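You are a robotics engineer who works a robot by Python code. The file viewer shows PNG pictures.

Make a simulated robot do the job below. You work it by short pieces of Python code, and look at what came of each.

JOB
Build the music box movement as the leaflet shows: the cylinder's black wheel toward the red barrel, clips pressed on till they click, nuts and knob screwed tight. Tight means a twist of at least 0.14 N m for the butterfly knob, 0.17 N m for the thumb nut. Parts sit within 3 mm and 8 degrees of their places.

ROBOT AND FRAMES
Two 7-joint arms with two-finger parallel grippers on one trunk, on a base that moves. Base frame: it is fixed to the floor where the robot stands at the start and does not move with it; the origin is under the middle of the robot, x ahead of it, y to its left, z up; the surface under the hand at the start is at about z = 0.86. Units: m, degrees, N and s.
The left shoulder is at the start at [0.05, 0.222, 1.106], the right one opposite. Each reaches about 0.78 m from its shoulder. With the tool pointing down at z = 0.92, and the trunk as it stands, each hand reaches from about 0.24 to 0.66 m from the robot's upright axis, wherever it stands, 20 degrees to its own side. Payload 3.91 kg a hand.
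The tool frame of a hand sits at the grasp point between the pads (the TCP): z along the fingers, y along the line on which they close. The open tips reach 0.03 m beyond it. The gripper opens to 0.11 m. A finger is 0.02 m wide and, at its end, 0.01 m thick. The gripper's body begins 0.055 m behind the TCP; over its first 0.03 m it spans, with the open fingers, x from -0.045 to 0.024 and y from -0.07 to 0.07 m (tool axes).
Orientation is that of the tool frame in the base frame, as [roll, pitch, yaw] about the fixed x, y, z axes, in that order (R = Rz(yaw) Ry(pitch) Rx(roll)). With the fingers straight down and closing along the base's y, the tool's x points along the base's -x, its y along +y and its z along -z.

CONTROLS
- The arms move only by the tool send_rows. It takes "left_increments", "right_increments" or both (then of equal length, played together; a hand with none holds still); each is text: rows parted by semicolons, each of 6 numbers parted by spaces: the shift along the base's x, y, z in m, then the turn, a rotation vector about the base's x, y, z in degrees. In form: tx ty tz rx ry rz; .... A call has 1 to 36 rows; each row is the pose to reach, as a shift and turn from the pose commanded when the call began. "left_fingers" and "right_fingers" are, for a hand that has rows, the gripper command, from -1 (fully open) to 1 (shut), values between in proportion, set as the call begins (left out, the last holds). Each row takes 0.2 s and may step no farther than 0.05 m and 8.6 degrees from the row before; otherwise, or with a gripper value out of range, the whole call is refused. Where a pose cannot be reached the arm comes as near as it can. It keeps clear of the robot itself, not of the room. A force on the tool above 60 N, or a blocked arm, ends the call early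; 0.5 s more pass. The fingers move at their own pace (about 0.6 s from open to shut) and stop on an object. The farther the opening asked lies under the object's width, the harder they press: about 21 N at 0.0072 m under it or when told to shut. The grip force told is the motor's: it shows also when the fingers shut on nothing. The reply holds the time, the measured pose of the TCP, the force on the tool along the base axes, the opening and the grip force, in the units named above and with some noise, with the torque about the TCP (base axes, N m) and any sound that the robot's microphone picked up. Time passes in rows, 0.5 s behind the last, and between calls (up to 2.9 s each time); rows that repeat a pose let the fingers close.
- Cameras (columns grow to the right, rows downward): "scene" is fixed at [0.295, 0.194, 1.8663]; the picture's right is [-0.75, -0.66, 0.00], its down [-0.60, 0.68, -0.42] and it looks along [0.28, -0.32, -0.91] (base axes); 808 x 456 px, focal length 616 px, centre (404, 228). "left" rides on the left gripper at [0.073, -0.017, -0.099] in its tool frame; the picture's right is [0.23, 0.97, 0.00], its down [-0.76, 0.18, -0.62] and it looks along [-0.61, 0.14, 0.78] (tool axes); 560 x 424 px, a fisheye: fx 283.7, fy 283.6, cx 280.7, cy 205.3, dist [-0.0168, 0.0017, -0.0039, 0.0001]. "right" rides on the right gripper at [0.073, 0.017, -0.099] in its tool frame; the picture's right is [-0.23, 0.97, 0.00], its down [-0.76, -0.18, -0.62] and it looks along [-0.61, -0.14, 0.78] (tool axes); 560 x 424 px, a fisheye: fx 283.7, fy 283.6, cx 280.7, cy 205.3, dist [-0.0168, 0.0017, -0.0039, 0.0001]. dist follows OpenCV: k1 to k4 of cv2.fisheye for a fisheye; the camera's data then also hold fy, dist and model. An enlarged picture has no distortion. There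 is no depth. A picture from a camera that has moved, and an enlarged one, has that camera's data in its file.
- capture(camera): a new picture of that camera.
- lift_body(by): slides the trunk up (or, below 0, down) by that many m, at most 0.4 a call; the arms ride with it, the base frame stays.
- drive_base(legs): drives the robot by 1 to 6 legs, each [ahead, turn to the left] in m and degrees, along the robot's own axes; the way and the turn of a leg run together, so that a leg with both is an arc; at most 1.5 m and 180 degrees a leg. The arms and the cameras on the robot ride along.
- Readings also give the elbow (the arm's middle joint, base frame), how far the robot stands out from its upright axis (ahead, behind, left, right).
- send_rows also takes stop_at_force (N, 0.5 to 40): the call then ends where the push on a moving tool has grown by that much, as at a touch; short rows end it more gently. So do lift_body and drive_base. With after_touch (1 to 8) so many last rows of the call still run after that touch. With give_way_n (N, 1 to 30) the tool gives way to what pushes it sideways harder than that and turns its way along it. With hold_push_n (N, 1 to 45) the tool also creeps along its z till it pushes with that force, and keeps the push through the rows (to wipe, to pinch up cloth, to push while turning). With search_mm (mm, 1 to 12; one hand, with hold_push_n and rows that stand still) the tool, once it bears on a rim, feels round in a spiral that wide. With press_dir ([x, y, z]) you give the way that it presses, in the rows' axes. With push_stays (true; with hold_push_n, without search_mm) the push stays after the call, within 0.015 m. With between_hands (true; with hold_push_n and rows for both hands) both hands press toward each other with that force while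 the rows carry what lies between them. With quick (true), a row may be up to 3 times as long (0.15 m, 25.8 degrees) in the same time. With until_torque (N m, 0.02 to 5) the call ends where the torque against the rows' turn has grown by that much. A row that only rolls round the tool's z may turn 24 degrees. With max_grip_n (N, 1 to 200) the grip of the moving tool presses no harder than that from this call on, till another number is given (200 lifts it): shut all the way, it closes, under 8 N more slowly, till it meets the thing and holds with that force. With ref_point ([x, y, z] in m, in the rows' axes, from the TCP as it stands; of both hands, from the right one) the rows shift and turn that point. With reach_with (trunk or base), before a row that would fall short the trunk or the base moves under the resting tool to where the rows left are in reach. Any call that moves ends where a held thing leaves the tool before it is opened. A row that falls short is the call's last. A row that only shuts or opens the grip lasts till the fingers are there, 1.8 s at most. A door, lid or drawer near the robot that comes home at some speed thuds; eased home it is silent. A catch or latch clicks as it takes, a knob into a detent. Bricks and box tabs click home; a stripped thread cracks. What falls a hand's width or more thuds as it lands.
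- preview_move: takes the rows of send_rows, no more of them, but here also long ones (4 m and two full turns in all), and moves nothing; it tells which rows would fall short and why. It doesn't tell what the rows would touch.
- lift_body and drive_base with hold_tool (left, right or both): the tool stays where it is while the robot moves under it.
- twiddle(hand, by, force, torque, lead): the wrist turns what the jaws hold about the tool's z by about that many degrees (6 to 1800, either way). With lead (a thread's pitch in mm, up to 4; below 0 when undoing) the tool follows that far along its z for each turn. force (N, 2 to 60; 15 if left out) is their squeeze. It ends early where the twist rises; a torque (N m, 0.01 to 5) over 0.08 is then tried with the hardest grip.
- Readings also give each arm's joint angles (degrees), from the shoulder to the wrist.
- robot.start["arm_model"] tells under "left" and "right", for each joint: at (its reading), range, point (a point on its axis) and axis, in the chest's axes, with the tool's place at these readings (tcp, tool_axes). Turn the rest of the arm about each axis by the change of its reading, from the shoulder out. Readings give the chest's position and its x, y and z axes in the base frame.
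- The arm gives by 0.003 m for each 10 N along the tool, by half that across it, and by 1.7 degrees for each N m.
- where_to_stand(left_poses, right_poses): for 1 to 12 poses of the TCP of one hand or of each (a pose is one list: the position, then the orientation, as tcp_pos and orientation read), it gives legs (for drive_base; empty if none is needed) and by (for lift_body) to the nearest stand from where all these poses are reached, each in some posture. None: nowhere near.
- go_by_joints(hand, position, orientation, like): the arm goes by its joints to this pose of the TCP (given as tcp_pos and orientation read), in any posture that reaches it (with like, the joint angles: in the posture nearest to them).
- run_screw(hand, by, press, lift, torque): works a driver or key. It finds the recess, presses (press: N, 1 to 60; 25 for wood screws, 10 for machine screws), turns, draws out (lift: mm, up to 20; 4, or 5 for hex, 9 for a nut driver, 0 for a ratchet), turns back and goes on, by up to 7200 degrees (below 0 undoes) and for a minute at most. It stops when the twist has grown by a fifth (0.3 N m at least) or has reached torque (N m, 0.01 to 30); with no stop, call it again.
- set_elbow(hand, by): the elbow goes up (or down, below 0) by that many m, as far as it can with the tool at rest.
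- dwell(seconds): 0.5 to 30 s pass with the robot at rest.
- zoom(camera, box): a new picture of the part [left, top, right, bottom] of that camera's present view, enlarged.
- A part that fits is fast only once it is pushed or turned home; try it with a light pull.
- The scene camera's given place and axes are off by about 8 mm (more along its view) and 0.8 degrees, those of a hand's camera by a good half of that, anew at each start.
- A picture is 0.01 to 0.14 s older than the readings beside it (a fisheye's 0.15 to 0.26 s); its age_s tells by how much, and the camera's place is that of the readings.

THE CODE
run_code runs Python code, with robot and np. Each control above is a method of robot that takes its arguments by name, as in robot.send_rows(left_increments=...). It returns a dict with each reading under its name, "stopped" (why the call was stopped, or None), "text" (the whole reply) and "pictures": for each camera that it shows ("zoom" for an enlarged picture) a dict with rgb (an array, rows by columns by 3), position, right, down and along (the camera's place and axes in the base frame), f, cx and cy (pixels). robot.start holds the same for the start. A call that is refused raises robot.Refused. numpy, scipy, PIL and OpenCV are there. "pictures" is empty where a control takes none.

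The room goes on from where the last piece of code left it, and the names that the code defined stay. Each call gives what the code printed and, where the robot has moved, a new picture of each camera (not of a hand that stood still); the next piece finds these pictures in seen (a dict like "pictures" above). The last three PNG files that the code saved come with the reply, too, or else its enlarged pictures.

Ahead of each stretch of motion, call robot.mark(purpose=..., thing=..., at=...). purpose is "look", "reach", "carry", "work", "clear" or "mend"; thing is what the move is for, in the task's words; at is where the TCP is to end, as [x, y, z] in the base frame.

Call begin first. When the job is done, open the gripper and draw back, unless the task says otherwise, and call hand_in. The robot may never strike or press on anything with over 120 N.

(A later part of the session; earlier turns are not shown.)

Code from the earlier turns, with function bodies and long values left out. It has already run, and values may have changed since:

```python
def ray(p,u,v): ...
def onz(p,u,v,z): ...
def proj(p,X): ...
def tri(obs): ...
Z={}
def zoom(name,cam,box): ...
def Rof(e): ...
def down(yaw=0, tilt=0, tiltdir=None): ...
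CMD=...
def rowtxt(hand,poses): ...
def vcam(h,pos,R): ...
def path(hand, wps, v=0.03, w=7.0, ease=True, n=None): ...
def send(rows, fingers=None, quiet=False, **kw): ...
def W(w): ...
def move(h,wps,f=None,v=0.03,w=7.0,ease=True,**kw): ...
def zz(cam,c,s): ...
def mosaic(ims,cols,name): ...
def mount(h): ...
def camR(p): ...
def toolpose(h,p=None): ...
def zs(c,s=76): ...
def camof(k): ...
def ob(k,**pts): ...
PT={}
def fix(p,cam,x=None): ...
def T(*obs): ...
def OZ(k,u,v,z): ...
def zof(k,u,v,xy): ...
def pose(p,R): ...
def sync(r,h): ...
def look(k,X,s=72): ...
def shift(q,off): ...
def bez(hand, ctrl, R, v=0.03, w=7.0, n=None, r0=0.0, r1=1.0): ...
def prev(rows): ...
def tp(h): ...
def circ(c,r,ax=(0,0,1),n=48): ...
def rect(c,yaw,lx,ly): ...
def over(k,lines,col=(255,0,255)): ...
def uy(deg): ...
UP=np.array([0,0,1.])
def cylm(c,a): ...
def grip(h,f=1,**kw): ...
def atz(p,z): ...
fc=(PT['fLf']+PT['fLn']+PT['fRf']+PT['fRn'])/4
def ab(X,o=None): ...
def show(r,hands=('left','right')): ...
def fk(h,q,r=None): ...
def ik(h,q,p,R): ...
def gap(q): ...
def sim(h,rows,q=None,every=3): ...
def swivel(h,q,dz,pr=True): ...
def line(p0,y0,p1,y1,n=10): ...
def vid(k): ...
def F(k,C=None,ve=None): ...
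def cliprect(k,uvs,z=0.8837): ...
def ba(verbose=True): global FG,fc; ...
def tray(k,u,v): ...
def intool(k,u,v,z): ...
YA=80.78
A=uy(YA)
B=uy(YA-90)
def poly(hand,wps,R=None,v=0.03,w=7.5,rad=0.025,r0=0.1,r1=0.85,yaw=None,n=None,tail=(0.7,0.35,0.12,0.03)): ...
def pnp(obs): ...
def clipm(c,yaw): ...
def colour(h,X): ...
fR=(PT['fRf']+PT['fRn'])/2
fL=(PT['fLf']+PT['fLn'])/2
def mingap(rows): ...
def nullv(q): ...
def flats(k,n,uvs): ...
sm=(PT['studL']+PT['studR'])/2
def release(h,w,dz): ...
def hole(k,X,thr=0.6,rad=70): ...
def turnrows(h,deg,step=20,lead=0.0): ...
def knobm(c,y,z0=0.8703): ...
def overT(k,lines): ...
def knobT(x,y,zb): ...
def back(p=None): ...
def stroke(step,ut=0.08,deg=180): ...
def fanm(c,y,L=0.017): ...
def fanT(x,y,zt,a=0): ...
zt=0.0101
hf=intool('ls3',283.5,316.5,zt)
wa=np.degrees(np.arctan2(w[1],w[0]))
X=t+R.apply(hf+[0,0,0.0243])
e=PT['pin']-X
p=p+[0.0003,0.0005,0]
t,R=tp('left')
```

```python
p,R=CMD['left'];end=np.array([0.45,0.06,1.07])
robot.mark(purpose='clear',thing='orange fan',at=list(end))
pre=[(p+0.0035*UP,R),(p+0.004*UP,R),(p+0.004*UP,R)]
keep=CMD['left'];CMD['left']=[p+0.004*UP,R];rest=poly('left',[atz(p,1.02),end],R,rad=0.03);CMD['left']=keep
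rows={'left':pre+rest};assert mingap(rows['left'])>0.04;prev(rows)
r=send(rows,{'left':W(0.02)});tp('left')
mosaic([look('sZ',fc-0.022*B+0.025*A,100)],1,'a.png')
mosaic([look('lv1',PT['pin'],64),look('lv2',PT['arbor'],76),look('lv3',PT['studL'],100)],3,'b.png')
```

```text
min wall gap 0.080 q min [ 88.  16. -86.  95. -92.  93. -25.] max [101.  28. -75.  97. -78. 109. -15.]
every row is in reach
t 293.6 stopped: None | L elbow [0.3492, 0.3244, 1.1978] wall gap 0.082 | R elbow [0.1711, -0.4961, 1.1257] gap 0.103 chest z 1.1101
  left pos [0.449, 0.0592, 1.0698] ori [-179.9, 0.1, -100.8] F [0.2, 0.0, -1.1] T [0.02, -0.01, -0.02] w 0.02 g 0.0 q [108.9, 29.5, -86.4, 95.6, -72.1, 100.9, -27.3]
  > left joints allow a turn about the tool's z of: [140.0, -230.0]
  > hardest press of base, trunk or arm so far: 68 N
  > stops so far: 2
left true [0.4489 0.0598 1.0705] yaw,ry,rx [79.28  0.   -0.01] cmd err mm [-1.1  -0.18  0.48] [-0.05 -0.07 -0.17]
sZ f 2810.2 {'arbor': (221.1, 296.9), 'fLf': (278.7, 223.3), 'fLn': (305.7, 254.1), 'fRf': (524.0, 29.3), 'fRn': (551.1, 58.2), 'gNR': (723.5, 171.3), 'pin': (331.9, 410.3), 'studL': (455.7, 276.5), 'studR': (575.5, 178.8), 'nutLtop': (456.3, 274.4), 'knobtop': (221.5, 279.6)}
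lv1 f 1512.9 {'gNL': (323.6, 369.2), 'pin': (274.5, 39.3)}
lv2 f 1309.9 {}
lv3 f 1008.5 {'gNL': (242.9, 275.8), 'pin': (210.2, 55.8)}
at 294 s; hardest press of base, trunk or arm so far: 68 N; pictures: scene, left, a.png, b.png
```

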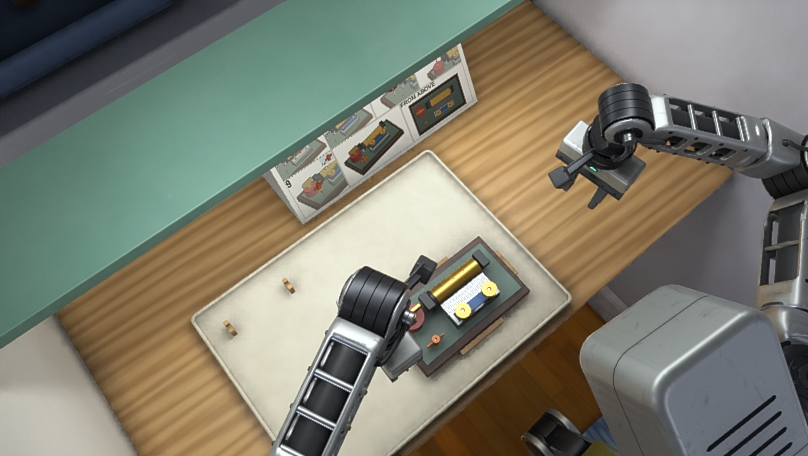

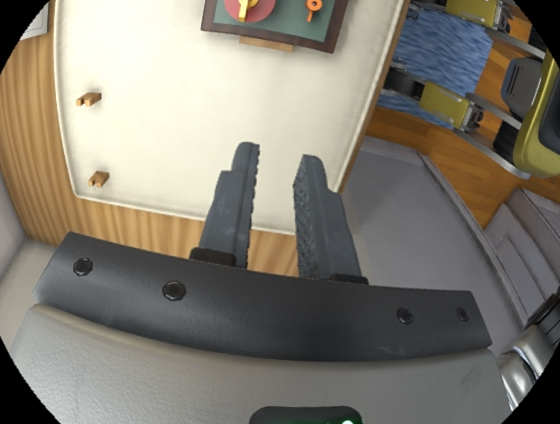

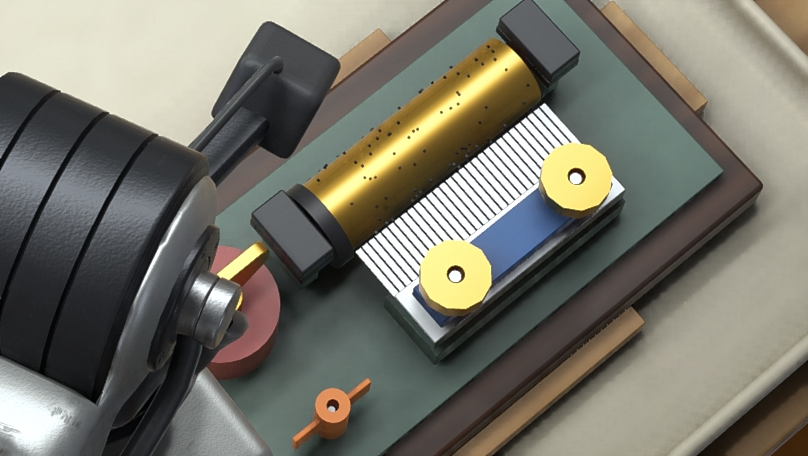

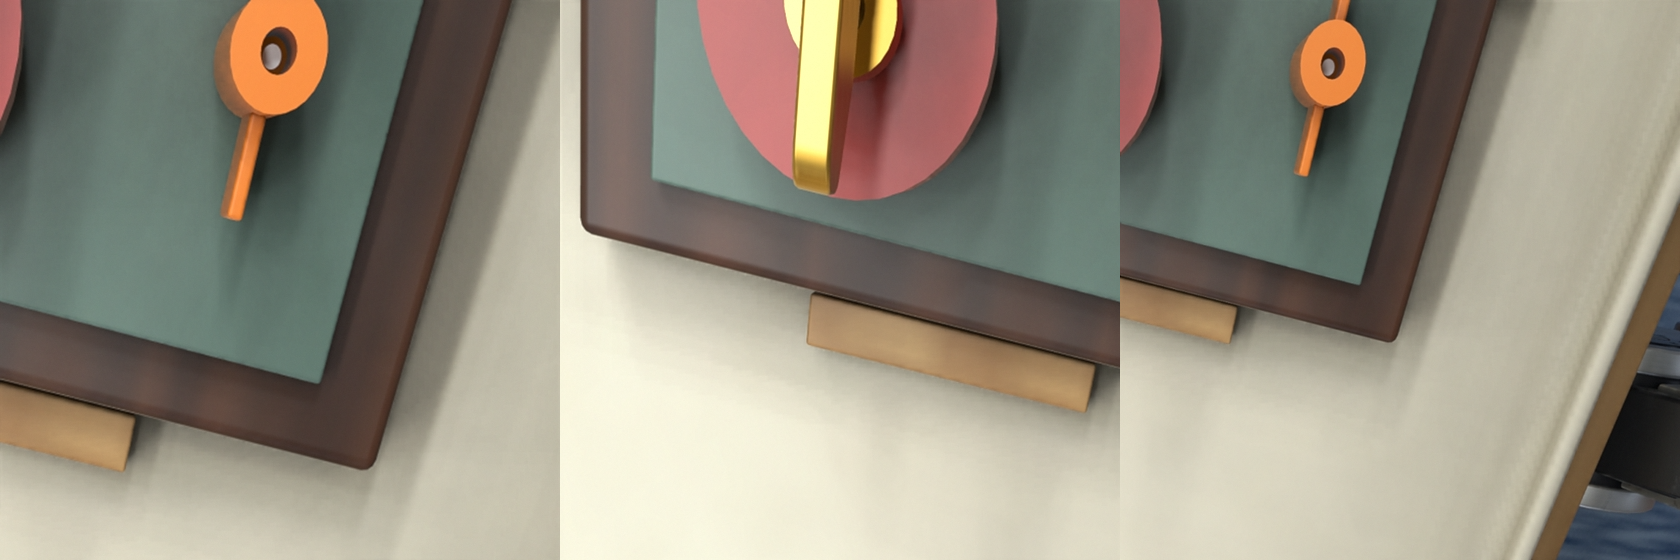

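```python
a=OZ('sZ',370,380,0.911);b=OZ('sZ',293,440,0.911);d=b-a;print('fan wings',np.degrees(np.arctan2(d[1],d[0])),'base',YA)
print('fan top',zof('sZ',332.5,405.5,PT['pin']),'expected',PT['gNL'][2]+0.0245)
print('drum ends',[ab(OZ('sZ',*uv,0.912)) for uv in [(495,39),(540,96),(306,184),(351,245)]])
print('clips',ab(np.mean([OZ('sZ',*uv,0.928) for uv in [(279,190),(331,249),(303,273),(250,213)]],axis=0)),ab(fL))
def cylm(c,a): return [circ(c+a*s,r,a) for s,r in [(-0.047,0.0143),(0.043,0.0143),(0.043,0.017),(0.049,0.017)]]
look('sY',fc-0.015*B,80)
mosaic([over('sY',cylm(atz(fc,0.9125),A)+[rect(atz(f,0.928),YA,0.014,0.0285) for f in (fL,fR)]+[rect(atz(sm,0.922),YA,0.08,0.016),rect(atz(sm+0.0108*B,0.9143),YA,0.089,0.0432)])],1,'a.png')
```

```text
fan wings 79.47438703550947 base 80.78
fan top (np.float64(0.9172), np.float64(0.1)) expected 0.9170284807084258
drum ends [array([-50.1 ,  13.07, 912.  ]), array([-47.94, -13.83, 912.  ]), array([ 39.35,  14.2 , 912.  ]), array([ 41.63, -13.24, 912.  ])]
clips [ 58.53   0.6  928.  ] [ 58.37   0.05 919.94]
sY f 3506.6 {'arbor': (127.5, 388.0), 'fLf': (199.4, 296.1), 'fLn': (233.0, 334.5), 'fRf': (505.4, 54.1), 'fRn': (539.2, 90.0), 'gNR': (754.4, 231.2), 'studL': (420.2, 362.4), 'studR': (569.7, 240.6), 'nutLtop': (420.9, 359.8), 'knobtop': (127.9, 366.4)}
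at 294 s; hardest press of base, trunk or arm so far: 68 N; pictures: a.png
```

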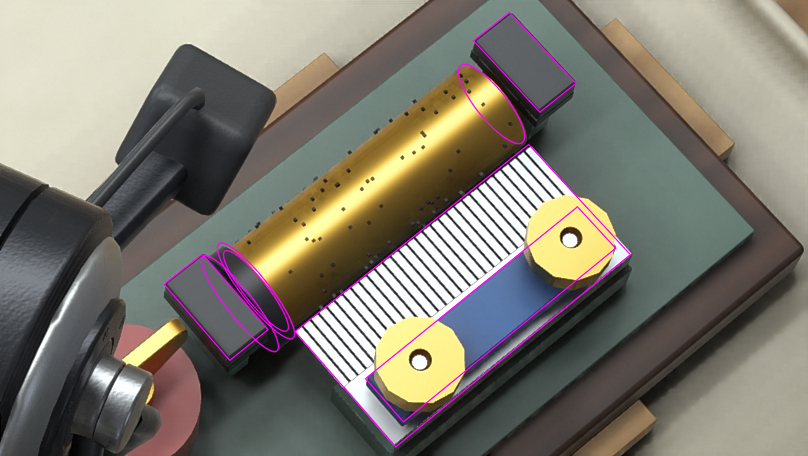

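```python
robot.mark(purpose='clear',thing='music box movement',at=list(CMD['left'][0]))
r=send({'left':[tuple(CMD['left'])],'right':[tuple(CMD['right'])]},{'left':-1,'right':-1})
mosaic([look('sZ',fc-0.022*B+0.025*A,110)],1,'a.png')
```

```text
t 294.8 stopped: None | L elbow [0.3492, 0.3244, 1.1978] wall gap 0.082 | R elbow [0.1711, -0.4961, 1.1257] gap 0.103 chest z 1.1101
  left pos [0.449, 0.0592, 1.0698] ori [-179.9, 0.1, -100.8] F [1.1, -0.1, -0.4] T [-0.02, 0.02, -0.02] w 0.1099 g 0.0 q [108.9, 29.5, -86.4, 95.6, -72.1, 100.9, -27.3]
  right pos [0.3901, -0.3354, 1.0303] ori [-179.9, -0.1, 90.2] F [-0.1, 0.3, -0.3] T [0.02, 0.0, 0.05] w 0.1096 g 0.0 q [94.0, 64.1, -73.4, 107.6, -81.7, 108.5, -50.1]
  > left joints allow a turn about the tool's z of: [140.0, -230.0]
  > right joints allow a turn about the tool's z of: [220.0, -120.0]
  > hardest press of base, trunk or arm so far: 68 N
  > stops so far: 2
sZ f 2553.6 {'arbor': (237.8, 290.7), 'fLf': (290.2, 223.8), 'fLn': (314.7, 251.7), 'fRf': (513.1, 47.5), 'fRn': (537.7, 73.7), 'gNR': (694.4, 176.5), 'pin': (338.5, 393.6), 'studL': (451.0, 272.1), 'studR': (559.9, 183.3), 'nutLtop': (451.6, 270.2), 'knobtop': (238.2, 274.9)}
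at 295 s; hardest press of base, trunk or arm so far: 68 N; pictures: scene, right, left, a.png
```

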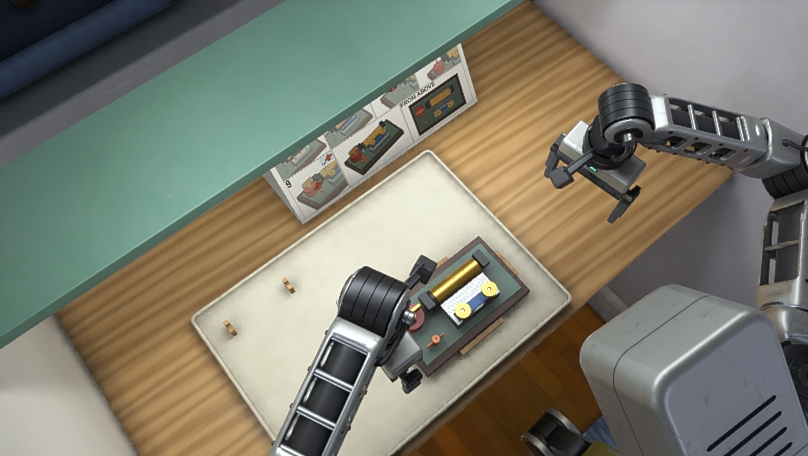

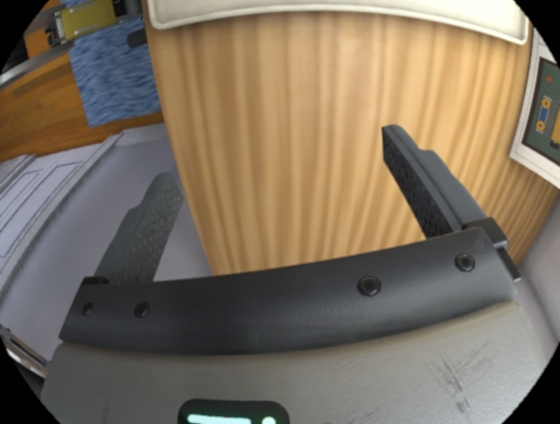

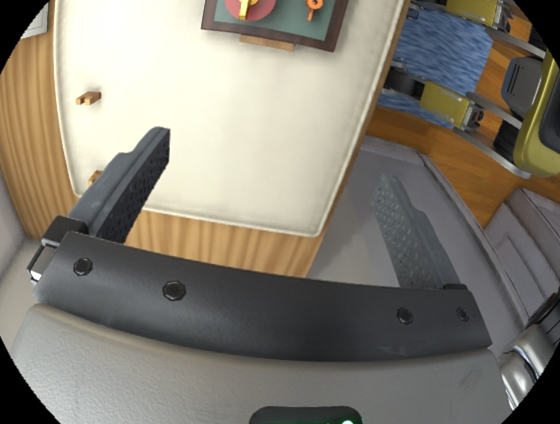

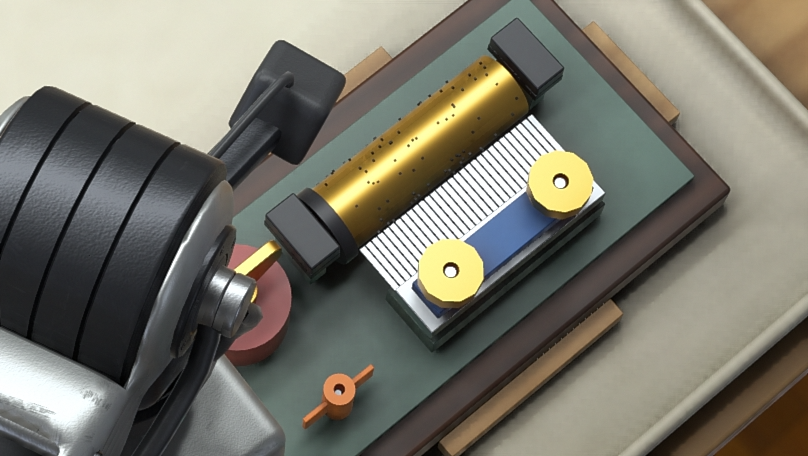

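Request:
hand_in()

```text
Handed in.
```

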